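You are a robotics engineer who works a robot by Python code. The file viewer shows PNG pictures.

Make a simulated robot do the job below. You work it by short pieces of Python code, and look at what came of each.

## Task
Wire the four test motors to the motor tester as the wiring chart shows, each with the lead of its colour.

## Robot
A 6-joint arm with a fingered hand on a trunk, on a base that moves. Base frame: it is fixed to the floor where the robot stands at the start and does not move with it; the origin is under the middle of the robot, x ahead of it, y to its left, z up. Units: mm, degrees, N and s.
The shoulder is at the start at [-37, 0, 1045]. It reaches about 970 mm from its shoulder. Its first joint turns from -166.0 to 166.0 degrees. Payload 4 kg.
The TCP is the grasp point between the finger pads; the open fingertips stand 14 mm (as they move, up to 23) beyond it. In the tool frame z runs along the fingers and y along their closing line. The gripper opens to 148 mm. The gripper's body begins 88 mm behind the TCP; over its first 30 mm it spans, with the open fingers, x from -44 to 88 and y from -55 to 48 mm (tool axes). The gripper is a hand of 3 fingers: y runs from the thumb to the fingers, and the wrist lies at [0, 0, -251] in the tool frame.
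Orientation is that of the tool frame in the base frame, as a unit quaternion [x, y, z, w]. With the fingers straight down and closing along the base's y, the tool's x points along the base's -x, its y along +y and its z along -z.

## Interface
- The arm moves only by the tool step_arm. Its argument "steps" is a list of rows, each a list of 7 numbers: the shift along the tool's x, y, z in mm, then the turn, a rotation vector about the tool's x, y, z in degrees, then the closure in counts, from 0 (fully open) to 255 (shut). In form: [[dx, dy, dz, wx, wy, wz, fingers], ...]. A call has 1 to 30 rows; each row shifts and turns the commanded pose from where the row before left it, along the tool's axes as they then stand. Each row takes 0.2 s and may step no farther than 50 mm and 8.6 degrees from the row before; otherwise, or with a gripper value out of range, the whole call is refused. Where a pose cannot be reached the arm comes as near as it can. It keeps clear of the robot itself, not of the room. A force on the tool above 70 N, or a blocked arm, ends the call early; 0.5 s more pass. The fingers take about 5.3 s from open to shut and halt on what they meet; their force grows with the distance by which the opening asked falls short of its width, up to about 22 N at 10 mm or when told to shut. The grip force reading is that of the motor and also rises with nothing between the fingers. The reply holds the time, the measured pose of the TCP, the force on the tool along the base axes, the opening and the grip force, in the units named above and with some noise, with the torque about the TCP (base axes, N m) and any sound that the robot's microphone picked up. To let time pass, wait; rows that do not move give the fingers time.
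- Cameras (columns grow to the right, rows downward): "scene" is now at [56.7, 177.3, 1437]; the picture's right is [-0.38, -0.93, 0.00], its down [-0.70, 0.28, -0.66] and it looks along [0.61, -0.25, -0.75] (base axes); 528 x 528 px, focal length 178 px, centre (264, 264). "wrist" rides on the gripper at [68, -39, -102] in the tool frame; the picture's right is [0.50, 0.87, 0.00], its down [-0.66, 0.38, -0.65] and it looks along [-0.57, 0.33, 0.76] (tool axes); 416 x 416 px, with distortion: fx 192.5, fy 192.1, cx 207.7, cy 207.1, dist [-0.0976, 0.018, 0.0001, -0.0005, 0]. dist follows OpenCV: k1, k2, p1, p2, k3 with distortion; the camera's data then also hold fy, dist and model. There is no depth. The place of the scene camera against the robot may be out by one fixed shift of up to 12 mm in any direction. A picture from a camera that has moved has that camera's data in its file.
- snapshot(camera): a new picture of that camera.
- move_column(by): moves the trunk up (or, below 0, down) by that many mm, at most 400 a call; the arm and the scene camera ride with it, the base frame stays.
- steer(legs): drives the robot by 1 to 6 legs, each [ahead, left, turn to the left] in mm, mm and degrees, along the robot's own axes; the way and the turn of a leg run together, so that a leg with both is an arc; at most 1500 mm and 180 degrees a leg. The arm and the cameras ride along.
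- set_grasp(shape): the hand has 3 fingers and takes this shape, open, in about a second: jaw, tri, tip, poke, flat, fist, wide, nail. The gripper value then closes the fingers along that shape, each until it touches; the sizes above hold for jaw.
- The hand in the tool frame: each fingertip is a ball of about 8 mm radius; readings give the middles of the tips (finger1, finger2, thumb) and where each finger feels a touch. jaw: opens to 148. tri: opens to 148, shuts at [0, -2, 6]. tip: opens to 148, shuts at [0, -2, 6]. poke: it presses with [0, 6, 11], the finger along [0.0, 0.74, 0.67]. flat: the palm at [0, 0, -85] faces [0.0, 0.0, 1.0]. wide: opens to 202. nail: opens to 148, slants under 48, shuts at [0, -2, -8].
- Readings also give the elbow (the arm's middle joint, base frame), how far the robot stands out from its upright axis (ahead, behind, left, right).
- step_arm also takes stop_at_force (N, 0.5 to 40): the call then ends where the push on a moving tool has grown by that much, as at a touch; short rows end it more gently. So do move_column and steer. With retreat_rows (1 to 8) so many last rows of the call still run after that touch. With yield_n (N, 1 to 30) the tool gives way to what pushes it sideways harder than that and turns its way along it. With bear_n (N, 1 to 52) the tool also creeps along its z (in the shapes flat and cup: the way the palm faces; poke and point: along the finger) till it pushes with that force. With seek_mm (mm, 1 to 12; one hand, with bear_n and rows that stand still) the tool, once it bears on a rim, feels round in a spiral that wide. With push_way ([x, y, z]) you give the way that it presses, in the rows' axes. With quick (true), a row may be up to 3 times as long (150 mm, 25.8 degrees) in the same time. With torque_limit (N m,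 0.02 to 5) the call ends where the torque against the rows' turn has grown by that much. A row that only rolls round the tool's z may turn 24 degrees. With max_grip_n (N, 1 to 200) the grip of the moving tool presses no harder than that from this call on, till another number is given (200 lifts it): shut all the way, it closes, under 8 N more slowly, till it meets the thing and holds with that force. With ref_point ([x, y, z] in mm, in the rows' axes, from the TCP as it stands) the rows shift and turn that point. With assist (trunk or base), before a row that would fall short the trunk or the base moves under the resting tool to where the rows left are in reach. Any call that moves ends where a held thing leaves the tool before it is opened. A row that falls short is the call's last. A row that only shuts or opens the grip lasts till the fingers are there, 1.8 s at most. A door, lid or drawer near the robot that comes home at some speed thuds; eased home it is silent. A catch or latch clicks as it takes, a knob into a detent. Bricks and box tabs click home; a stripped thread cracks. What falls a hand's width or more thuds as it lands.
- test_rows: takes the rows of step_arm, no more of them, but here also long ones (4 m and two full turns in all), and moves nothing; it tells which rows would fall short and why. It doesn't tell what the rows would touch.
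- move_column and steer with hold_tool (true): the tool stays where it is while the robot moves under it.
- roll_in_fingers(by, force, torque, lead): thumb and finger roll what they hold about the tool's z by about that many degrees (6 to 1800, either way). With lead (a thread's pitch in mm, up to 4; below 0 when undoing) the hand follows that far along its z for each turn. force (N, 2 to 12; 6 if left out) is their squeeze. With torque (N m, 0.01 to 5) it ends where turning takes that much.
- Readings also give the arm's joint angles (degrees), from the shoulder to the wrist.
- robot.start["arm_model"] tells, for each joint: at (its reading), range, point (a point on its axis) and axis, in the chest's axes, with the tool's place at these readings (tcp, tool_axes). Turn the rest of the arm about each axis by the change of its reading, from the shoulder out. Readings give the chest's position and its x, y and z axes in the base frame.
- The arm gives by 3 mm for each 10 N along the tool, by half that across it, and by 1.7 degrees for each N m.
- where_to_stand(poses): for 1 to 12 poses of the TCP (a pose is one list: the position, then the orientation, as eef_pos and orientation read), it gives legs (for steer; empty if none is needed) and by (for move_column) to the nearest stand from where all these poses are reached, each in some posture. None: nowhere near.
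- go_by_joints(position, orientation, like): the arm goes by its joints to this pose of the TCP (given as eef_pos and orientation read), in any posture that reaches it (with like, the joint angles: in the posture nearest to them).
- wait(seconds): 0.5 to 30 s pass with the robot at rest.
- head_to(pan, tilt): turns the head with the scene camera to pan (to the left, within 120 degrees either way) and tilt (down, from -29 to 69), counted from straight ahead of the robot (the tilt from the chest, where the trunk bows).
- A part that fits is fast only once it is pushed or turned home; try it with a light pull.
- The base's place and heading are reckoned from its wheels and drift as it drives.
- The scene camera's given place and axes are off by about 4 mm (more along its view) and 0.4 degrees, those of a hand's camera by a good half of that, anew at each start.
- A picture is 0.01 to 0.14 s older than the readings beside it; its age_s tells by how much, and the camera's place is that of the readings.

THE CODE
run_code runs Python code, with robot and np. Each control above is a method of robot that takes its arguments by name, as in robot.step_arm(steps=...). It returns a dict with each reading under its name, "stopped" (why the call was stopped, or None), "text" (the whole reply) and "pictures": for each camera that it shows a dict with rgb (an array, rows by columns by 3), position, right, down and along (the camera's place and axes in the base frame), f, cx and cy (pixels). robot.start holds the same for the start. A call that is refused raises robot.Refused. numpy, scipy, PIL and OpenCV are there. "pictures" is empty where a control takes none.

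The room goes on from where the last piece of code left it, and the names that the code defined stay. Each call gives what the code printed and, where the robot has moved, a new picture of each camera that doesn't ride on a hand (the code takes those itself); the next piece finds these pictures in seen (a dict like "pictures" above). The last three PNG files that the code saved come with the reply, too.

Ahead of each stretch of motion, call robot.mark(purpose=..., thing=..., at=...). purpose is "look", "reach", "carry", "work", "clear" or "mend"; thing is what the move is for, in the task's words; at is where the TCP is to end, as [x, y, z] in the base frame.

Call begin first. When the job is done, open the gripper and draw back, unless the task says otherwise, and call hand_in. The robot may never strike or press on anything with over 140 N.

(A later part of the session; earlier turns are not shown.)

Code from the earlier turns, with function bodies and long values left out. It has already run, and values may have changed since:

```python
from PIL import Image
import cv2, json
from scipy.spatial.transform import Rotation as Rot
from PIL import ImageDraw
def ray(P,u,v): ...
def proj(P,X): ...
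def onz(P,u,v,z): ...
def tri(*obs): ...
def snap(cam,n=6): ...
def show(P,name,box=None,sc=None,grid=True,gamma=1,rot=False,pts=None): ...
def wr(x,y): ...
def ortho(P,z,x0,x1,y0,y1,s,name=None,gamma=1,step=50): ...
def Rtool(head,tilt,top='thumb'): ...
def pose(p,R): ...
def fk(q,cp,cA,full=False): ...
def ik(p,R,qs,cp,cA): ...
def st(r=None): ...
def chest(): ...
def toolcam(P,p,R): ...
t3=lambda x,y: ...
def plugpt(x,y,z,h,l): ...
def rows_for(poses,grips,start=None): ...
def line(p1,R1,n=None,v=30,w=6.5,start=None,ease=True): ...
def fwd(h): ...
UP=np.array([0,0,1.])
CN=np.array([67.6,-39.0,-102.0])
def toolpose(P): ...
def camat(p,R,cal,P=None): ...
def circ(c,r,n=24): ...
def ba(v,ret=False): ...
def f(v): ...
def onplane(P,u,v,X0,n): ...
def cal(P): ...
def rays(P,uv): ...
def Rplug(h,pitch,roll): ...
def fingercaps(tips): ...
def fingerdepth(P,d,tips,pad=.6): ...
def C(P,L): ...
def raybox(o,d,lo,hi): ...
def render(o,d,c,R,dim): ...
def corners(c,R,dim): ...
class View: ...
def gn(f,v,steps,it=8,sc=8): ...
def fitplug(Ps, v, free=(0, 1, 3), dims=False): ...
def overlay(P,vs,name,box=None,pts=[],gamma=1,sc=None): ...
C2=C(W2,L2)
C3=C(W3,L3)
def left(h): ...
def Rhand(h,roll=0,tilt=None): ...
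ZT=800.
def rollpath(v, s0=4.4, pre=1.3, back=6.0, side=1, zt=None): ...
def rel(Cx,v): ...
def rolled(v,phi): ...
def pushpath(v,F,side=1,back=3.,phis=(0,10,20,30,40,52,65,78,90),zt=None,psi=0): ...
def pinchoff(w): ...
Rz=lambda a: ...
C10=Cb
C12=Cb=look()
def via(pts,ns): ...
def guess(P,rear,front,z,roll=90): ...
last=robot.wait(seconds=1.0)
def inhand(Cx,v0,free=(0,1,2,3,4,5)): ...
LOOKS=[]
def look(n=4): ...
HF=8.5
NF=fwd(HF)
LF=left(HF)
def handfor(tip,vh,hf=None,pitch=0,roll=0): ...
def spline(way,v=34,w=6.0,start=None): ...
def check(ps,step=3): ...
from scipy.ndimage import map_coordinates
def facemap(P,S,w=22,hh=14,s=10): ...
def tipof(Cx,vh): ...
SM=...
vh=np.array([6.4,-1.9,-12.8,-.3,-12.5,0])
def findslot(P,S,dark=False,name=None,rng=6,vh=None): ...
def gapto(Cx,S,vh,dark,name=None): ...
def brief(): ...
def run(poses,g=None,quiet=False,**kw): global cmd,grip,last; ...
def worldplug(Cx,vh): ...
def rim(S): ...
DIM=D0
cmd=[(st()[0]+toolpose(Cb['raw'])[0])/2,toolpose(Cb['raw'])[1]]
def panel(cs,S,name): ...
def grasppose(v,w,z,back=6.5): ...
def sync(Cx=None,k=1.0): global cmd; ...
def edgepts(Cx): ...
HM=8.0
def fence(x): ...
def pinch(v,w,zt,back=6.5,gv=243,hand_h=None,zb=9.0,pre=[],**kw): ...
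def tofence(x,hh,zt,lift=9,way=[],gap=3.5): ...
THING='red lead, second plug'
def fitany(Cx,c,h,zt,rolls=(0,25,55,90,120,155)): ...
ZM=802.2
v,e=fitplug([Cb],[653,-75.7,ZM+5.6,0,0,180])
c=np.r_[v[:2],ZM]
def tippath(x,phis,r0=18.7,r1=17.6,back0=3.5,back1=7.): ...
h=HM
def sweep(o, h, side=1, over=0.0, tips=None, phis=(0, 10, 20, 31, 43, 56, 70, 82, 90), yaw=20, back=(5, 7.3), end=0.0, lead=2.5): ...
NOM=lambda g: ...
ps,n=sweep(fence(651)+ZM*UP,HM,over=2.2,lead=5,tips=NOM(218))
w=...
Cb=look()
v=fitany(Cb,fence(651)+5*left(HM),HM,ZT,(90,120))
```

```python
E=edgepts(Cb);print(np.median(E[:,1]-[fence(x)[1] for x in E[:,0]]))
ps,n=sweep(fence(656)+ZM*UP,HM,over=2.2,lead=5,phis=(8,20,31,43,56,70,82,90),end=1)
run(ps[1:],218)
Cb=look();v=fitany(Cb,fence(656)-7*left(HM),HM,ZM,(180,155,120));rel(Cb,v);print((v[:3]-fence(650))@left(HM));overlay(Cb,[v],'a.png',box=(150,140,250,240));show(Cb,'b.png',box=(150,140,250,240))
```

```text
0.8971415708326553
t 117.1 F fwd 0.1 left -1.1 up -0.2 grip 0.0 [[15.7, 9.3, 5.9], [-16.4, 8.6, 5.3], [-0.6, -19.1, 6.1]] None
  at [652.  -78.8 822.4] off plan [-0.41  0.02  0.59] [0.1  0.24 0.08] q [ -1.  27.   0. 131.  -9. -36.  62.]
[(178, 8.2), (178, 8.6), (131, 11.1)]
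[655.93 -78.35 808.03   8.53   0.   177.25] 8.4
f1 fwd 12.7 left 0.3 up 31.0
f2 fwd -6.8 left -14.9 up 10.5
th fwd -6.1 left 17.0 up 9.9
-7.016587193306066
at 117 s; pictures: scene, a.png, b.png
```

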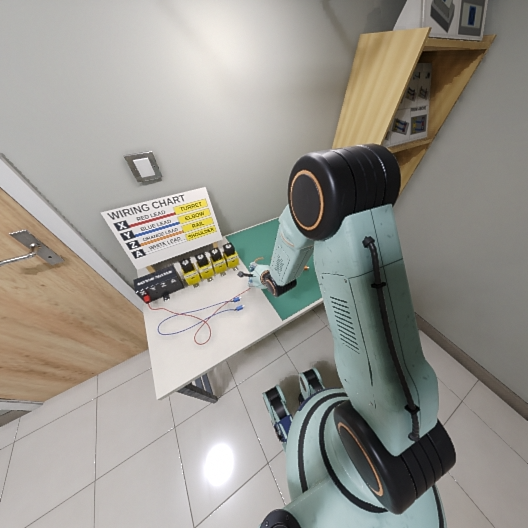

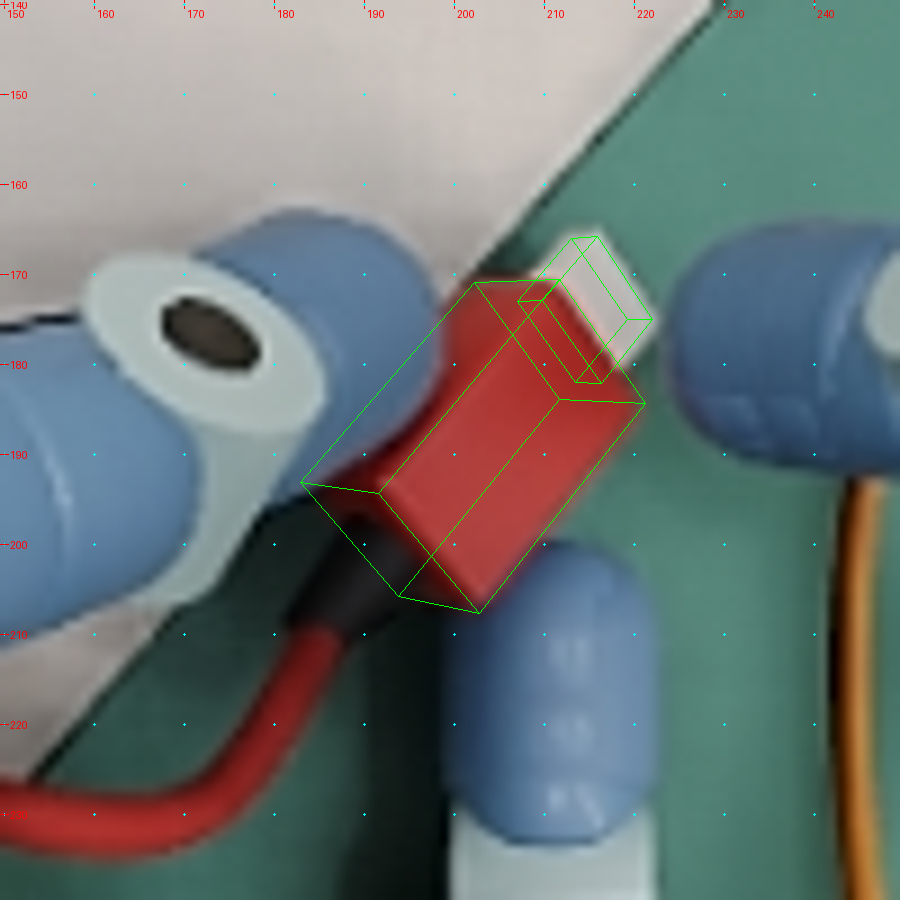

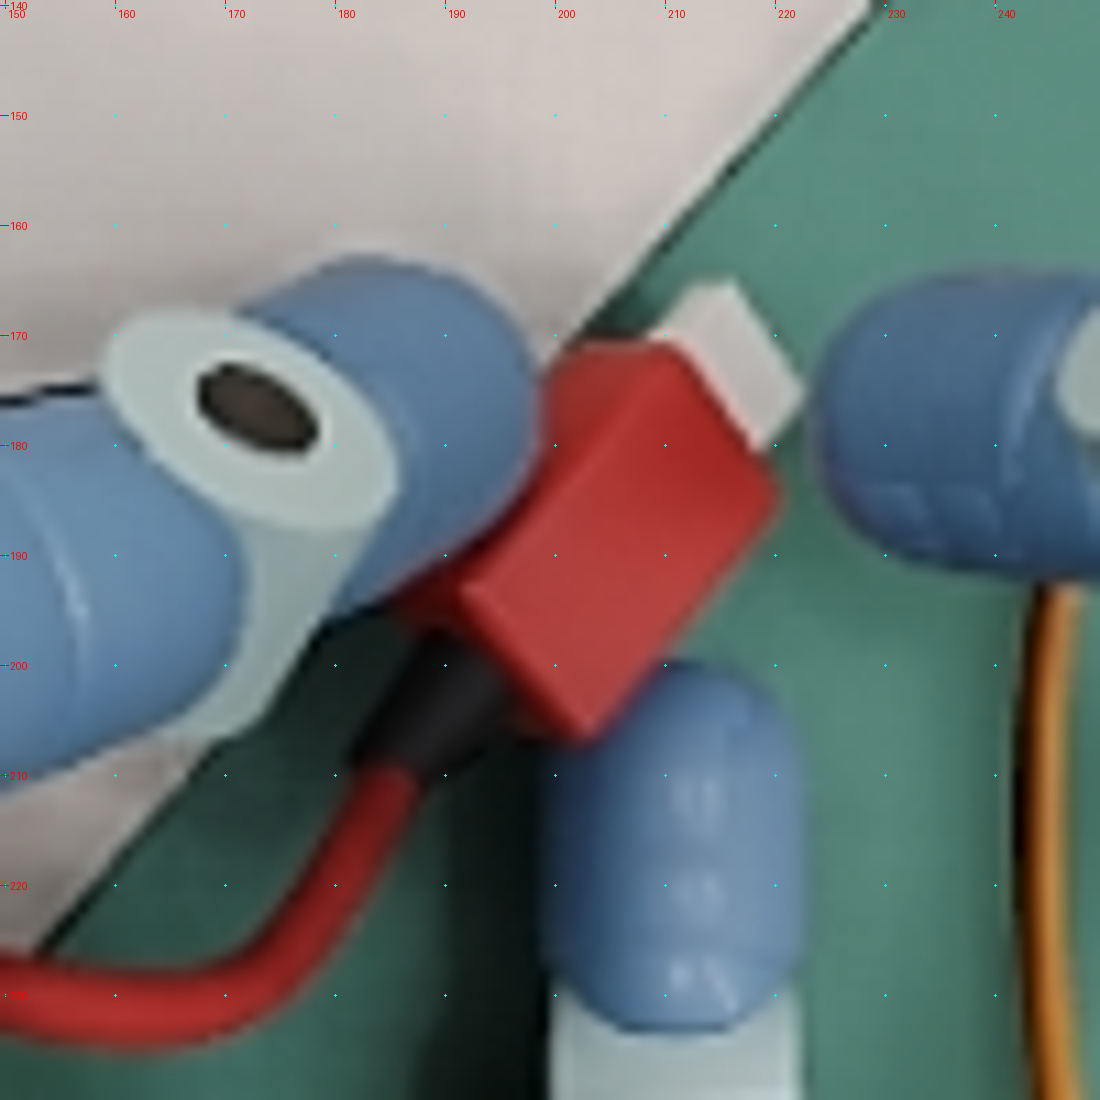

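```python
def gripflat(v,back=7.5):
    global vh
    Cx=LOOKS[-1];p,Rr=toolpose(Cx['raw']);T=np.array(Cx['tips']);m=p+Rr@(T[1]+T[2])/2
    d=v[:3]-back*fwd(v[3])-m;d[2]=0;R=cmd[1];g=cmd[0]+d
    robot.mark(purpose='reach',thing=THING,at=g.tolist())
    run([(g,R),(g-.6*UP,R),(g-.6*UP,R),(g-.6*UP,R)],243,max_grip_n=200)
    Cx=look();w,e=fitplug([Cx],np.r_[v[:2],ZM+5.6,v[3],0,0],free=(0,1,3,5));print(w,e);rel(Cx,w)
    p,Rr=toolpose(Cx['raw']);A=Rhand(0)@Rr.T;vh=np.r_[A@(w[:3]-p),Rot.from_matrix(A@Rplug(*w[3:6])).as_euler('ZYX',degrees=True)*[1,-1,1]];print('vh',vh,'free pitch',inhand(Cx,vh,free=(0,1,3,4,5))[1:])
def tosocket(S,name,way=[],dist=16):
    global vh
    vh=np.r_[vh[0],-1.5,vh[2]-.5,0,-11,0];pe,Re=handfor(S-dist*NF,vh)
    robot.mark(purpose='carry',thing=THING+' to '+name,at=pe.tolist())
    ps=spline([(cmd[0]+16*UP+2*LF,cmd[1])]+way+[(pe-10*NF+3*UP-6*LF,Re),(pe,Re)],v=30)
    assert check(ps);run(ps)
    Cx=look();Q,vh,e=inhand(Cx,vh,free=(0,1,3,4,5));print('vh',vh,e);overlay(Q,[vh],'b.png',box=(170,135,255,220),gamma=.8)
    return Cx
gripflat(v);h=HF
S=SM['TURRET'];Cb=tosocket(S,'TURRET motor');d=gapto(Cb,S,vh,True,'a.png')
```

```text
t 118.4 F fwd -0.1 left 0.3 up -0.2 grip 3.7 [[3.8, 1.6, 2.2], [-11.0, 10.8, 7.1], [0.7, -13.8, 6.9]] [[-0.6, 4.7, 10.0], [-9.3, 5.1, 7.4], [-1.4, -8.4, 6.8]]
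  at [650.4 -80.2 822.5] off plan [-1.13 -0.18  1.29] [ 0.05  0.2  -0.07] q [ -1.  26.   0. 132. -10. -36.  62.]
[658.08 -78.74 807.8   10.72   0.   -14.33] 11.3
f1 fwd -2.9 left 0.7 up 22.8
f2 fwd -5.5 left -14.6 up 13.4
th fwd -5.8 left 12.6 up 12.0
vh [  7.36  -0.04 -13.43   2.79   0.26 -14.46] free pitch (array([  7.37,   0.33, -13.43,   3.32,   4.71, -11.55]), 9.8)
n 6 min [ -9.  24. 127.  -9. -46.  58.   0.] max [ -1.  29. 132.   1. -36.  63.   0.] maxstep [3. 2. 2. 4. 5. 2. 0.]
t 121.9 F fwd -0.5 left 0.4 up 1.3 grip 3.6 [[6.3, 2.7, 4.3], [-11.0, 10.8, 7.1], [-0.3, -13.9, 5.5]] [None, [-9.0, 4.0, 6.7], [-1.5, -8.2, 6.1]]
  at [693.3 -21.4 854.1] off plan [-2.44 -1.38  1.63] [ 0.08 -0.03  0.08] q [ -9.  29.   0. 128.   1. -46.  58.]
vh [  8.21  -2.93 -13.93   9.53   4.73  -5.96] 12.9
slot [740.7  -14.11 841.7 ] 0.98 | slot-tip fwd 17.9 left -0.5 up -4.5 | if touching: left 9.9 up 10.1 | angles [18.48 15.63 -7.88] off cmd [-1.67 -0.85  0.63]
at 122 s; pictures: scene, b.png, a.png
```

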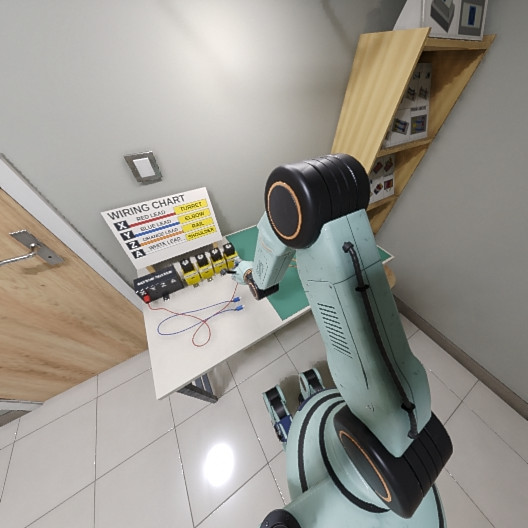

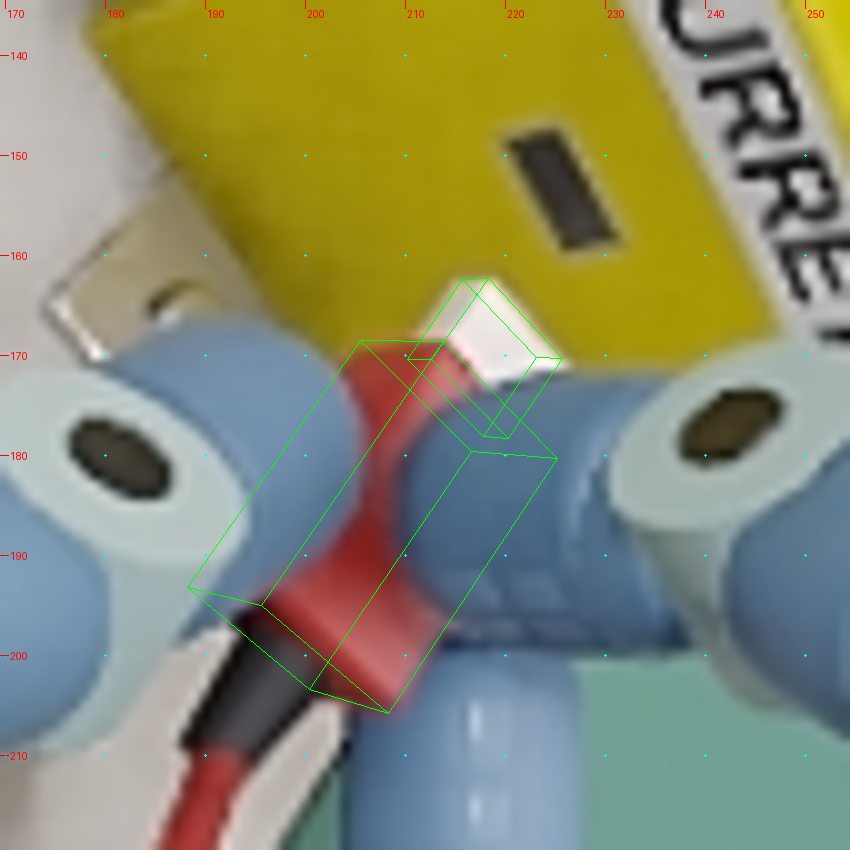

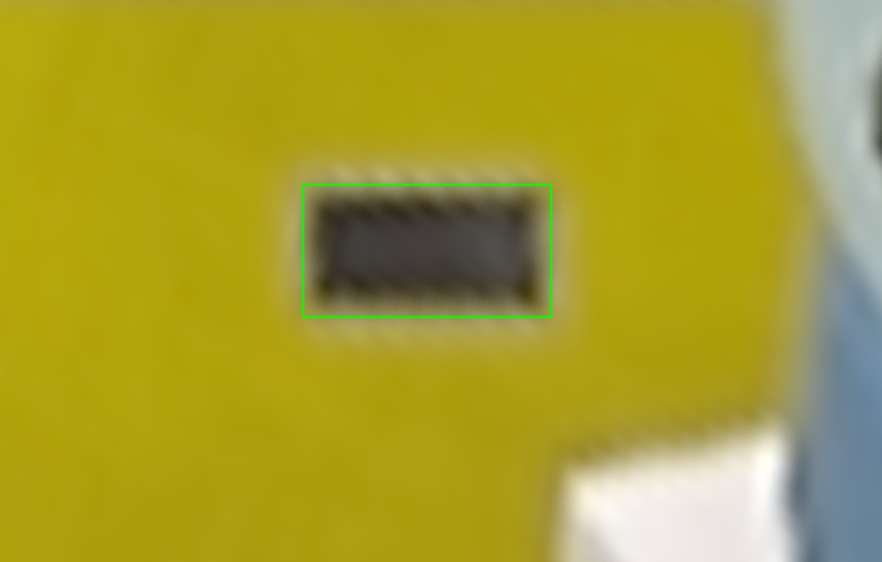

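```python
print(last['finger_gap'],LOOKS[-2]['L']['finger_gap'])
run([tuple(cmd)]*2,250);print(last['finger_gap'])
Cb=look();Q,vh,e=inhand(Cb,vh,free=(0,1,3,4,5));print('vh',vh,e);overlay(Q,[vh],'b.png',box=(170,135,255,220),gamma=.8);show(LOOKS[-3],'a.png',box=(170,135,255,220))
```

```text
8.6 8.4
t 122.8 F fwd 0.2 left 0.2 up -0.3 grip 8.6 [[2.8, 1.6, 1.2], [-10.2, 11.5, 7.1], [-0.3, -13.9, 5.5]] [[-2.4, 3.8, 9.4], [-8.1, 5.4, 6.2], [-2.1, -7.9, 5.0]]
  at [693.6 -21.3 853.9] off plan [-2.14 -1.28  1.43] [ 0.08 -0.03  0.08] q [ -9.  29.   0. 128.   1. -46.  58.]
7.6
vh [  7.34  -2.88 -13.93   8.2   -4.39  -5.49] 13.2
at 123 s; pictures: scene, b.png, a.png
```

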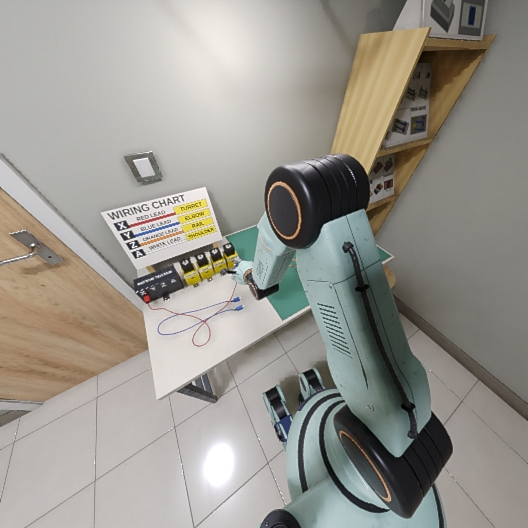

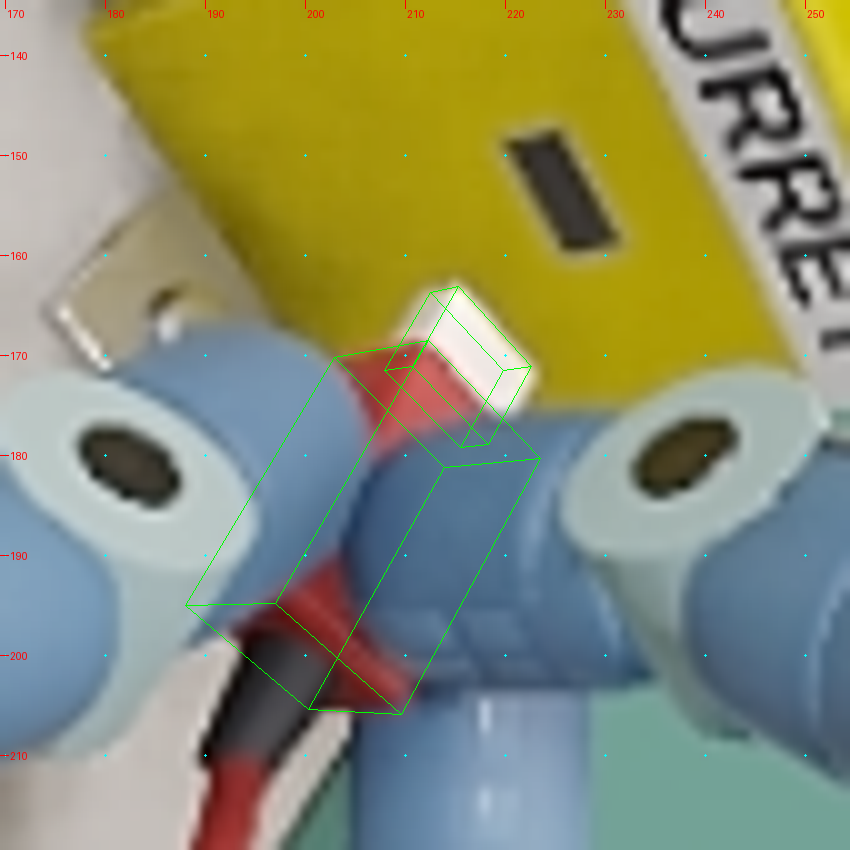

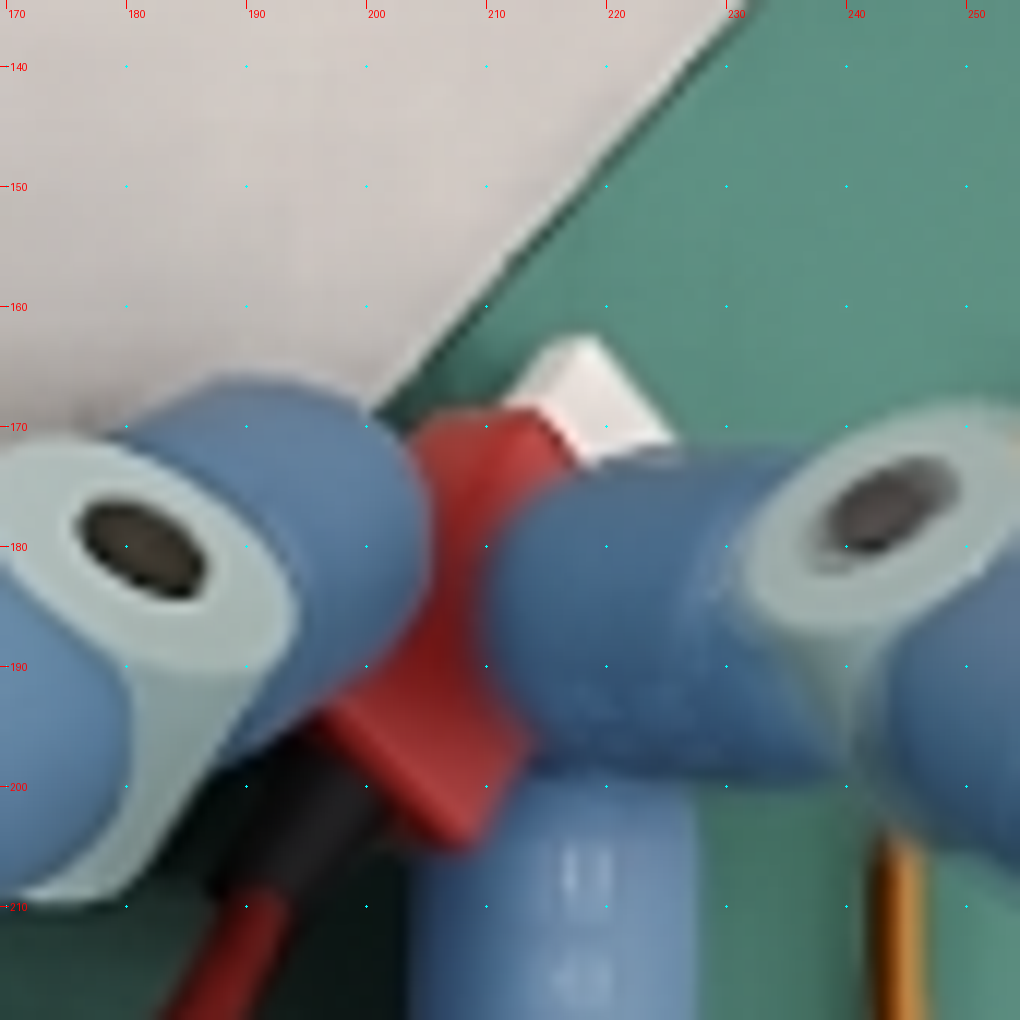

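```python
run([tuple(cmd)]*2,255);print(last['finger_gap'])
Cb=look();print(inhand(Cb,vh,free=(0,1,2,3,4,5))[1:]);Q,vh,e=inhand(Cb,vh,free=(0,1,3,4,5));print('vh',vh,e);overlay(Q,[vh],'b.png',box=(170,135,255,220),gamma=.8)
def touches(vh):
    Rp=Rplug(*vh[3:6])
    for n,t,F in zip(('f1','f2','th'),last.get('touch') or [None]*3,last['fingertips']):
        print(n,'centre',Rp.T@(Rhand(0)@F-vh[:3]),'touch',None if t is None else Rp.T@(Rhand(0)@t-vh[:3]))
touches(vh)
```

```text
t 123.4 F fwd 0.1 left -0.3 up -0.1 grip 15.4 [[3.4, 0.2, 0.8], [-10.5, 10.9, 6.1], [0.0, -12.5, 5.6]] [[-2.4, 2.7, 10.2], [-8.3, 6.4, 6.0], [-2.0, -7.3, 6.0]]
  at [693.6 -21.3 853.9] off plan [-2.14 -1.28  1.43] [ 0.08 -0.03  0.08] q [ -9.  29.   0. 128.   1. -46.  58.]
8.1
(array([  6.47,  -2.67, -13.6 ,   7.67,  -6.29,  -6.71]), 10.7)
vh [  6.65  -2.89 -13.93   7.91  -6.14  -6.08] 12.9
f1 centre [-5.02  3.29 15.64] touch [-0.35 -1.4   6.45]
f2 centre [ -6.86 -11.68   5.24] touch [-6.46 -6.7   5.62]
th centre [-5.28 13.89  6.51] touch [-5.21  8.31  6.31]
at 123 s; pictures: scene, b.png
```

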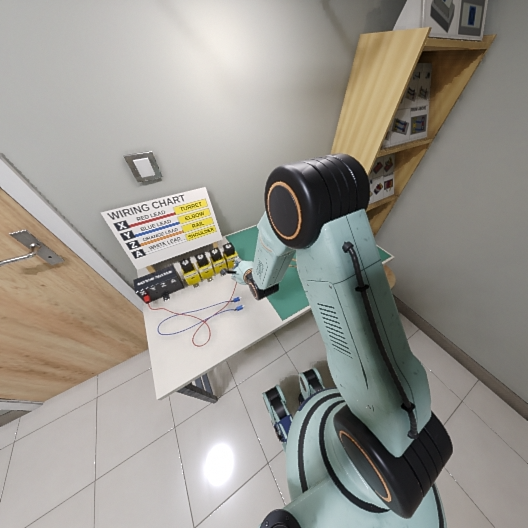

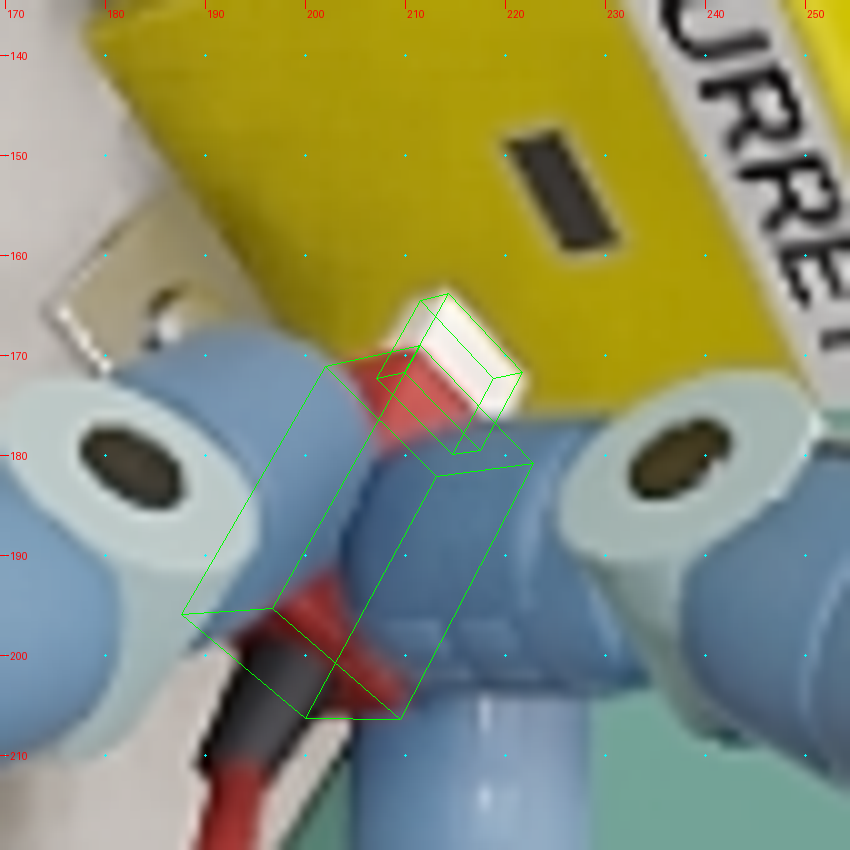

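```python
def depthfix(Cx,vh,k=.8):
    tp=Cx['L'].get('touch');Rp=Rplug(*vh[3:6]);T=np.array(Cx['tips'])
    y=np.mean([(Rp.T@(Rhand(0)@t-vh[:3]))[1] for t in(tp[1],tp[2],T[1],T[2])]);r=vh[:3]-Rhand(0)@CN;v=vh.copy();v[:3]+=k*y*r/(r@Rp[:,1])
    return inhand(Cx,v,free=(0,1,3,4,5))[1]
vh=depthfix(Cb,vh);print(vh);touches(vh)
def hedge(P,S,z0,a0,a1,ch,sign,w=3.5):
    out=[]
    for a in np.arange(a0,a1+.1,1.):
        z=np.arange(z0-w,z0+w,.05);X=S+a*LF+(z[:,None])*UP;uv=proj(P,X)
        if uv.min()<3 or uv.max()>412:continue
        d=X[::30]-P['position'];d/=np.linalg.norm(d,axis=1,keepdims=True)
        if (fingerdepth(P,d,P['tips'],2)<1e8).any():continue
        g=map_coordinates(ch(P['rgb']),uv.T[::-1],order=3,prefilter=False);gr=sign*np.gradient(g);gr=np.maximum(gr-.5*gr.max(),0);out.append((z*gr).sum()/max(gr.sum(),1e-9))
    return np.median(out) if len(out)>3 else np.nan
S=SM['TURRET'];blue=lambda I:I[...,2];lum=lambda I:I@[.3,.59,.11]
for Cx in [C2,C3,C10,C12]+LOOKS[7:]:
    uv=proj(Cx,S);d=S-Cx['position']
    if uv.min()<8 or uv.max()>408 or fingerdepth(Cx,(d/np.linalg.norm(d))[None],Cx['tips'],4)[0]<1e8:continue
    X,sc=findslot(Cx,S,True)
    if sc<.85:continue
    print('tan el %.2f az %.2f dist %.0f'%(-d[2]/(d@NF),-d@LF/(d@NF),d@NF),'slot left %.1f up %.1f'%((X-S)@LF,X[2]-S[2]),'bottom %.2f label lo %.2f hi %.2f'%(hedge(Cx,X,-40,14,24,lum,-1),hedge(Cx,X,13,-20,24,lum,1),hedge(Cx,X,27.5,-20,24,blue,-1)))
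```

```text
[  5.85  -2.11 -12.65   7.45  -6.75  -5.66]
f1 centre [-4.39  2.63 14.28] touch [ 0.42 -2.1   5.18]
f2 centre [ -6.   -12.44   3.98] touch [-5.64 -7.45  4.33]
th centre [-4.61 13.16  5.06] touch [-4.5   7.57  4.9 ]
tan el 1.82 az 1.53 dist 110 slot left -1.6 up -1.1 bottom -39.41 label lo 13.99 hi 26.69
tan el 3.36 az 3.03 dist 33 slot left -0.4 up 0.4 bottom -39.76 label lo 14.17 hi 26.38
tan el 0.16 az 0.91 dist 147 slot left 0.2 up 0.3 bottom -40.69 label lo 13.81 hi 26.71
tan el 2.74 az 2.40 dist 38 slot left -2.0 up -2.2 bottom -39.95 label lo 14.71 hi 27.00
tan el 3.27 az 3.75 dist 23 slot left 5.0 up 4.2 bottom -39.45 label lo 13.62 hi 24.50
tan el 0.46 az 0.15 dist 161 slot left -0.3 up 1.0 bottom -40.49 label lo 13.78 hi 25.72
tan el 0.60 az -0.02 dist 148 slot left -1.7 up 0.7 bottom -40.28 label lo 13.75 hi 25.72
tan el 0.55 az 0.19 dist 143 slot left -0.8 up 1.1 bottom -40.79 label lo 13.81 hi 25.68
tan el 0.51 az 0.14 dist 153 slot left -0.4 up -0.7 bottom -40.25 label lo 13.92 hi 25.85
tan el 0.68 az 0.65 dist 118 slot left 1.2 up 1.1 bottom -40.14 label lo 13.80 hi 25.69
tan el 0.52 az 0.12 dist 148 slot left -0.6 up 0.3 bottom -40.74 label lo 13.83 hi 25.80
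tan el 0.51 az 0.11 dist 149 slot left -0.7 up 0.3 bottom -40.50 label lo 13.80 hi 25.72
tan el 0.83 az 0.59 dist 116 slot left 0.7 up 1.5 bottom -39.24 label lo 13.79 hi 25.48
tan el 0.83 az 0.59 dist 116 slot left 0.8 up 1.6 bottom -39.22 label lo 13.71 hi 25.39
tan el 0.83 az 0.59 dist 116 slot left 0.8 up 1.6 bottom -39.20 label lo 13.70 hi 25.36
at 123 s; pictures: none, as the robot has not moved
```

```python
def slot3(Cx,S,vh,motor,name=None):
    X,sc=findslot(Cx,S,motor,name,rng=4,vh=vh);d=X-Cx['position'];L=d@NF;dz=(X[2]-840.15)/(-d[2]/L);est=[]
    if motor:
        b=hedge(Cx,X,-40,14,24,lum,-1);hi=hedge(Cx,X,26,-20,24,blue,-1);lo=hedge(Cx,X,13.8,-20,24,lum,1);est=[L*(66.1/(hi-b)-1),L*(25.72/hi-1)]
        txt='bottom %.2f lo %.2f hi %.2f'%(b,lo,hi)
    else:
        b=hedge(Cx,X,-40,4,14,lum,-1);txt='bottom %.2f'%b;est=[L*(-40.4/b-1)]
    de=np.nanmean([dz,est[0]]);Y=X+d/L*de;t,e=tipof(Cx,vh);g=Y-t
    print('score',sc,txt,'depth by z %.1f by scale'%dz,np.round(est,1),'slot',Y,'| gap fwd %.1f left %.1f up %.1f'%(g@NF,g@LF,g[2]),'angles',e,'off cmd',toolpose(Cx['raw'])[0]-Cx['cmd'][0]);return Y,g
HF=8.3;NF=fwd(HF);LF=left(HF)
Y,g=slot3(Cb,S,vh,True)
off=toolpose(Cb['raw'])[0]-cmd[0]
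pe,R=handfor(Y-6*NF,vh)
robot.mark(purpose='work',thing='red lead, plug into the TURRET motor',at=(pe+14*NF).tolist())
run(line(pe-off,R,n=5))
Cb=look();v=depthfix(Cb,inhand(Cb,vh,free=(0,1,3,4,5))[1]);print(v);Y,g=slot3(Cb,S,v,True,'a.png');overlay(Cb,[worldplug(Cb,v)],'b.png',box=(170,135,255,220),gamma=.8)
```

```text
score 0.98 bottom -39.29 lo 13.70 hi 25.35 depth by z 2.0 by scale [2.6 1.7] slot [743.18 -15.   839.91] | gap fwd 21.7 left -1.9 up -3.1 angles [16.04  4.22 -7.11] off cmd [-1.34 -0.72  0.44]
t 124.9 F fwd 0.0 left -1.2 up 0.7 grip 15.5 [[2.2, 1.3, 0.2], [-9.1, 10.7, 5.6], [0.0, -12.5, 5.6]] [[-1.8, 2.7, 10.2], [-7.3, 6.1, 5.7], [-2.0, -7.8, 5.1]]
  at [710.8 -16.8 854.1] off plan [-1.4   0.51  2.5 ] [ 0.13  0.31 -0.08] q [-10.  28.   0. 123.   8. -35.  63.]
[  5.48  -1.65 -12.1    6.34  -7.37  -6.5 ]
score 0.96 bottom -38.39 lo 14.04 hi 25.53 depth by z 1.4 by scale [2.8 0.6] slot [743.03 -15.76 839.22] | gap fwd 4.9 left -2.0 up 0.4 angles [ 7.15 -1.03 -0.48] off cmd [-0.23  0.61 -0.86]
at 125 s; pictures: scene, a.png, b.png
```

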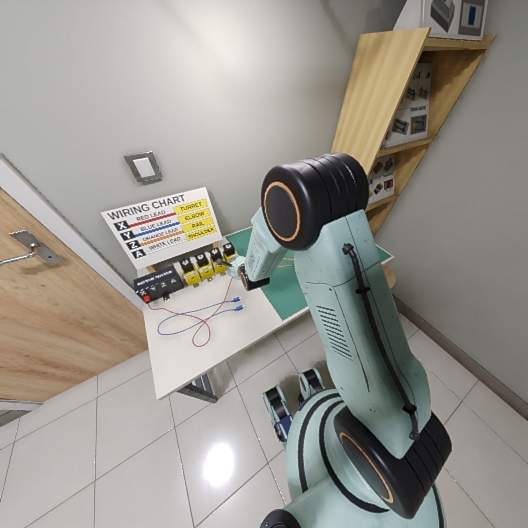

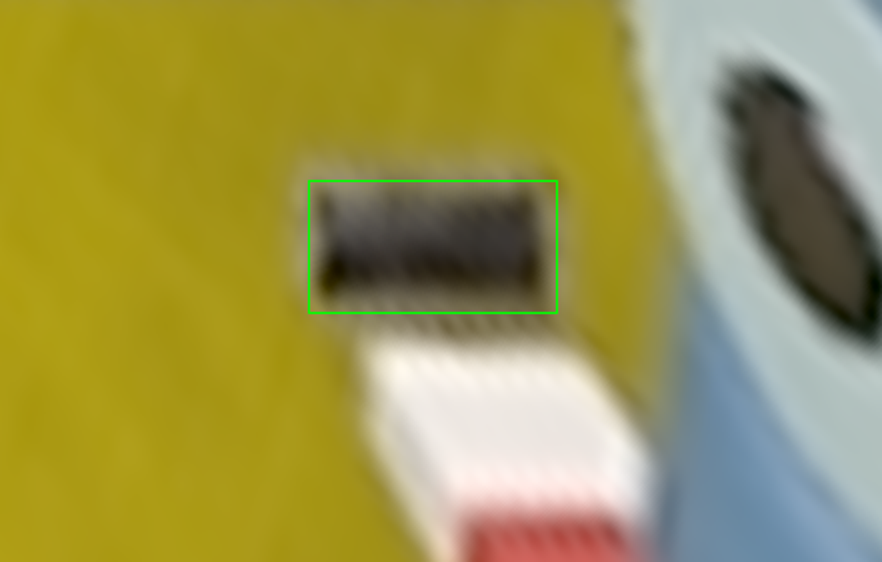

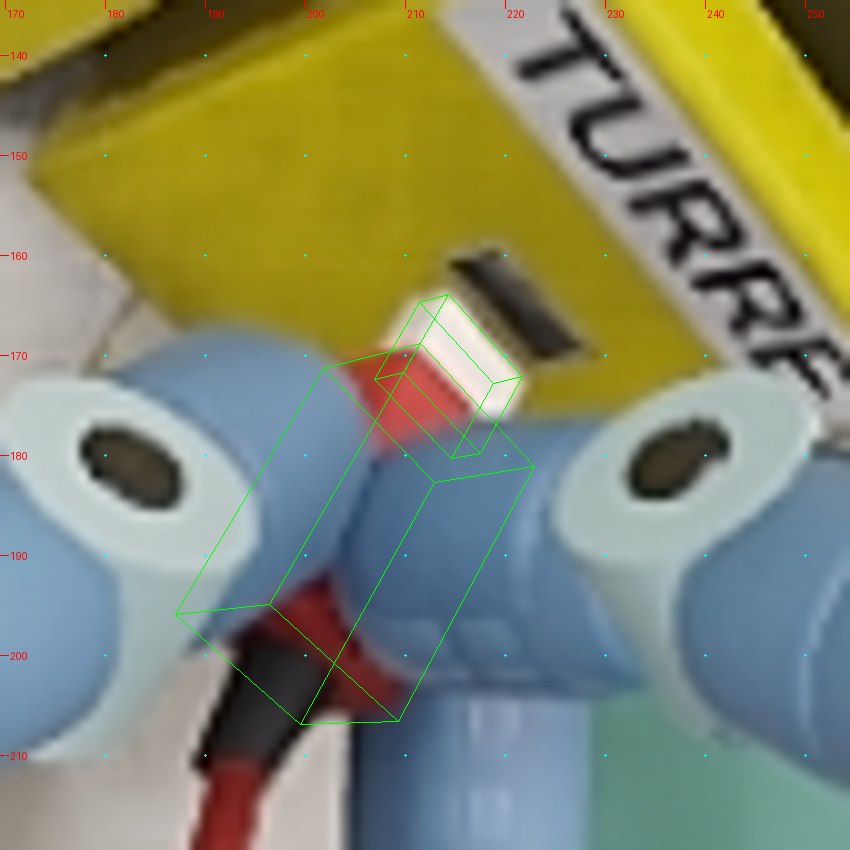

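```python
vh=(vh+v)/2
p0=cmd[0]-1.6*LF+.8*UP+1*NF
run([(p0+k*NF,R) for k in(0,1.5,3,4.5,6,7.3)],stop_at_force=4)
Cb=look();print((tipof(Cb,vh)[0]-Y)@NF);panel([LOOKS[-2],Cb],Y,'a.png');show(Cb,'b.png',box=(180,145,245,210))
```

```text
t 126.6 F fwd -0.9 left 0.0 up 0.9 grip 19.3 [[2.2, 1.3, 0.2], [-9.1, 10.7, 5.6], [0.0, -12.5, 5.6]] [[-3.0, 3.2, 10.6], [-8.0, 6.3, 6.7], [-2.3, -8.0, 6.7]]
   >> stopped in row 6: the force on the tool changed by as much as was asked; the commanded pose now lies on the row's line, as far along as the tool got
  at [715.7 -17.4 853.1] off plan [-4.94  0.3   0.7 ] [0.2  0.24 0.08] q [-10.  29.   0. 122.   7. -35.  63.]
-1.1021031773765135
at 127 s; pictures: scene, a.png, b.png
```

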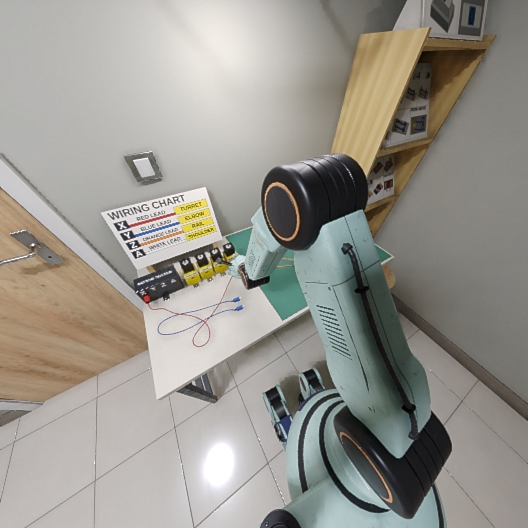

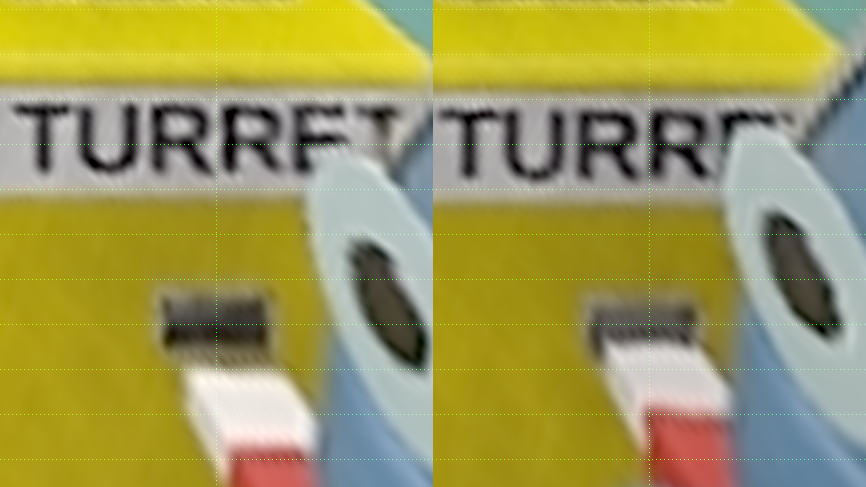

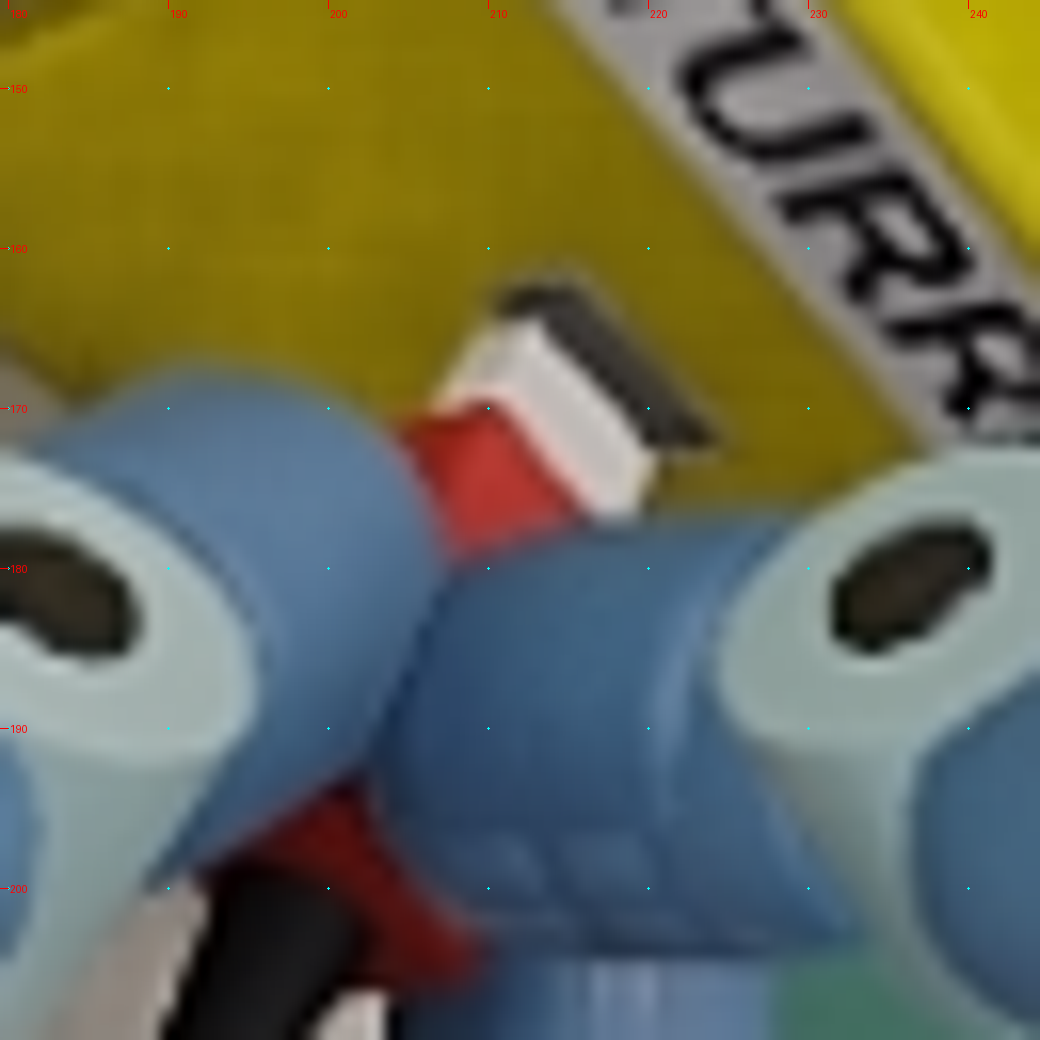

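```python
def tipoff(Cx,S,vh,motor,name='a.png'):
    v=inhand(Cx,vh,free=(0,1,3,4,5))[1]
    X,sc=findslot(Cx,S,motor,None,rng=3,vh=v);t,e=tipof(Cx,v);r=t-Cx['position'];tp=t+r*((X-t)@NF)/(r@NF);d=X-tp
    print('score',sc,'seen offset left %.1f up %.1f'%(d@LF,d[2]),'| per mm of gap: left %.2f up %.2f'%(-r@LF/(r@NF),-r[2]/(r@NF)),'| reading gap %.1f tip z %.1f'%((S-t)@NF,t[2]),'angles',e)
    im=facemap(Cx,X,w=16,hh=13,s=20);I=Image.fromarray((255*(np.clip(im,0,255)/255)**.7).astype(np.uint8));D=ImageDraw.Draw(I)
    D.rectangle((320-92,260-33,320+92,260+33),outline=(0,255,0));D.rectangle((320-124,260-66,320+124,260+66),outline=(0,160,255));a,b=320+20*(d@LF),260+20*d[2];D.rectangle((a-92,b-33,a+92,b+33),outline=(255,0,255));I.save(name);return d
d=tipoff(Cb,Y,vh,True,'b.png')
run(line(cmd[0]+2.8*UP+.4*LF-.3*NF,R,n=2))
Cb=look();d=tipoff(Cb,Y,vh,True)
```

```text
score 0.96 seen offset left 0.9 up 4.1 | per mm of gap: left 0.83 up 1.40 | reading gap 1.9 tip z 837.3 angles [ 6.78 -4.59  0.41]
t 127.3 F fwd 0.9 left 1.1 up 0.6 grip 16.1 [[2.6, 0.6, 2.0], [-9.1, 10.7, 5.6], [0.9, -13.0, 6.3]] [[-1.6, 3.0, 9.7], [-8.1, 5.5, 6.0], [-1.9, -8.2, 5.7]]
  at [716.4 -18.6 854.8] off plan [ 1.05 -1.55 -1.1 ] [ 0.14  0.16 -0.05] q [-10.  28.   0. 122.   8. -35.  63.]
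score 0.86 seen offset left 1.1 up 0.1 | per mm of gap: left 0.83 up 1.38 | reading gap 0.5 tip z 842.1 angles [ 5.35 -3.33  0.35]
at 127 s; pictures: scene, b.png, a.png
```

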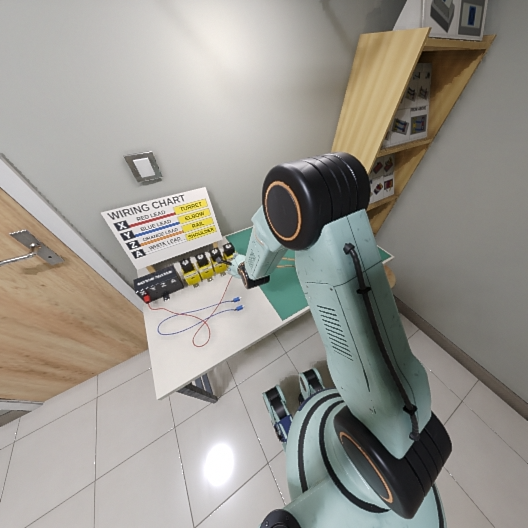

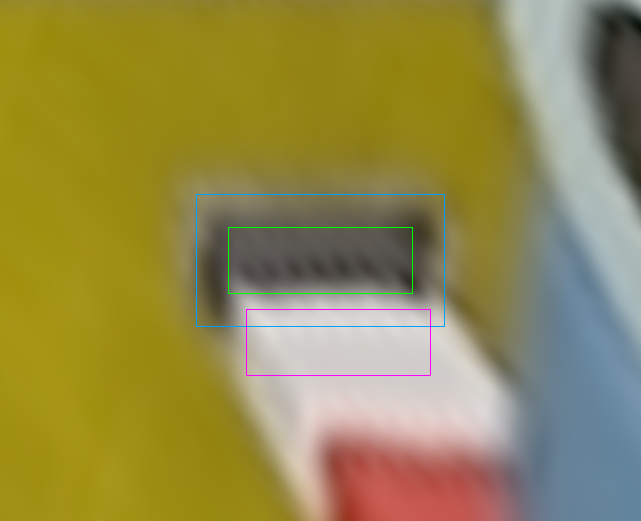

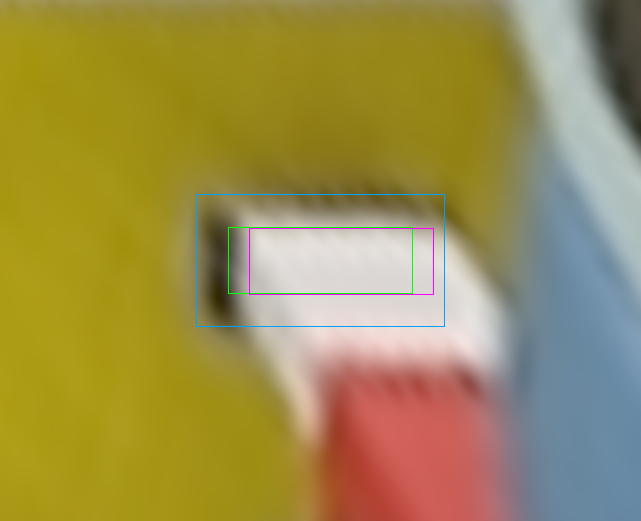

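```python
p0=cmd[0]+.7*LF-.4*UP
run([(p0+k*NF,R) for k in(.5,2,3.5,5,6.5,8,9.5,11,12.5)],stop_at_force=12)
Cb=look();print((tipof(Cb,vh)[0]-Y)@NF);panel([LOOKS[-2],Cb],Y,'a.png');show(Cb,'b.png',box=(180,145,245,210))
```

```text
t 129.3 F fwd -4.5 left 0.3 up 1.7 grip 21.9 [[2.6, 0.6, 2.0], [-9.1, 10.7, 5.6], [-0.7, -11.5, 5.4]] [[-2.2, 2.7, 9.3], [-8.2, 5.7, 5.9], [-2.3, -8.3, 5.8]]
   >> stopped in row 7: the force on the tool changed by as much as was asked; the commanded pose now lies on the row's line, as far along as the tool got
  at [718.6 -17.6 856.4] off plan [-9.01 -3.05  0.9 ] [0.19 0.19 0.1 ] q [-10.  28.   0. 121.   8. -34.  63.]
0.08218469431247387
at 129 s; pictures: scene, a.png, b.png
```

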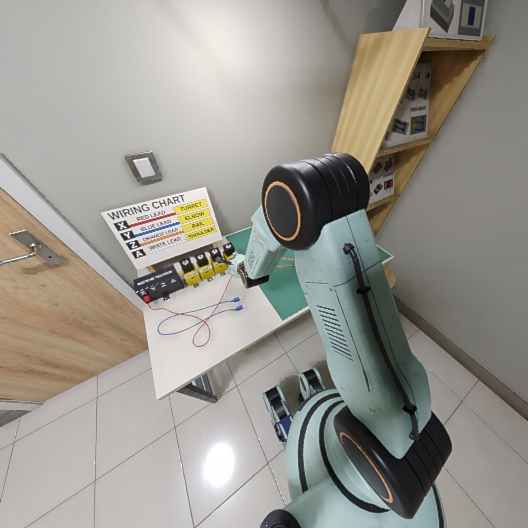

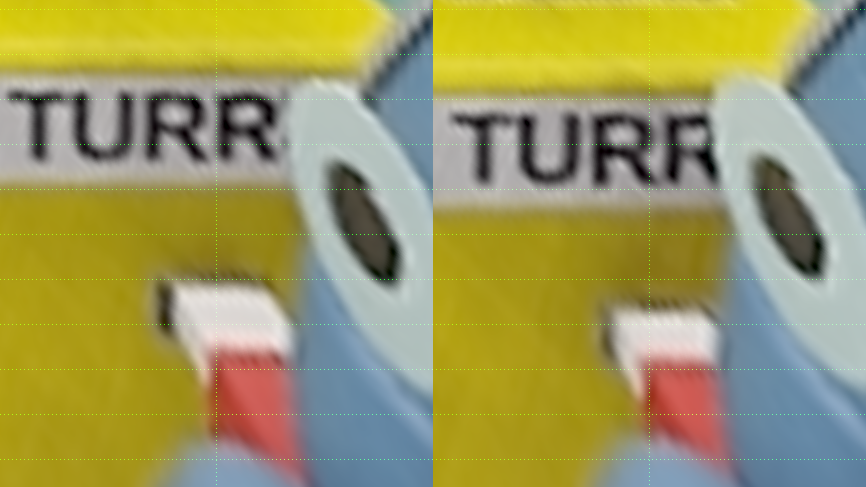

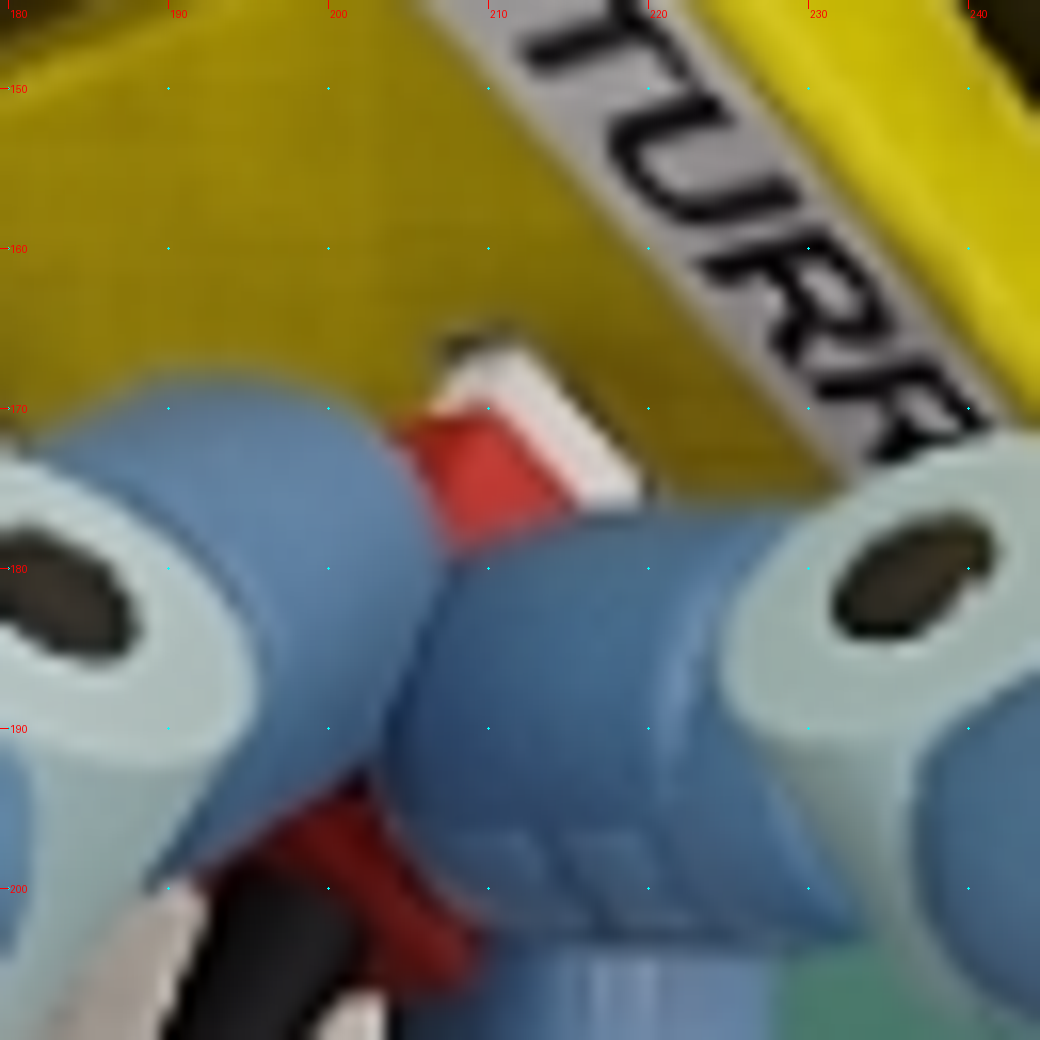

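```python
def inhand_short(Cx,vh,L):
    D0=DIM[3];DIM[3]=L
    try: Q,v,e=inhand(Cx,vh,free=(0,1,3,4,5));overlay(Q,[v],'c.png',box=(180,150,240,215))
    finally: DIM[3]=D0
    print('L',L,v,e,'angles',tipof(Cx,v)[1]);return v
for L_ in(5.5,6.3):v=inhand_short(Cb,vh,L_)
touches(v)
ims=[cv2.resize(c['rgb'][155:220,182:232].astype(np.float32),None,fx=9,fy=9,interpolation=cv2.INTER_CUBIC) for c in(LOOKS[-4],LOOKS[-2],Cb)]
I=(255*(np.clip(np.hstack(ims),0,255)/255)**.6).astype(np.uint8);I[::45,::3,1]=255;I[::3,::45,1]=255;Image.fromarray(I).save('a.png')
```

```text
L 5.5 [  4.98  -1.52 -12.37   6.33  -9.89  -6.4 ] 11.8 angles [ 7.66 -3.62 -0.49]
L 6.3 [  4.77  -1.56 -12.37   5.18 -11.26  -5.49] 11.3 angles [ 6.68 -5.1   0.56]
f1 centre [-3.86  1.27 12.6 ] touch [ 0.44 -2.59  5.72]
f2 centre [ -4.66 -12.51   4.78] touch [-4.85 -7.54  3.7 ]
th centre [-4.7  11.22  4.27] touch [-4.56  7.65  3.85]
at 129 s; pictures: c.png, a.png
```

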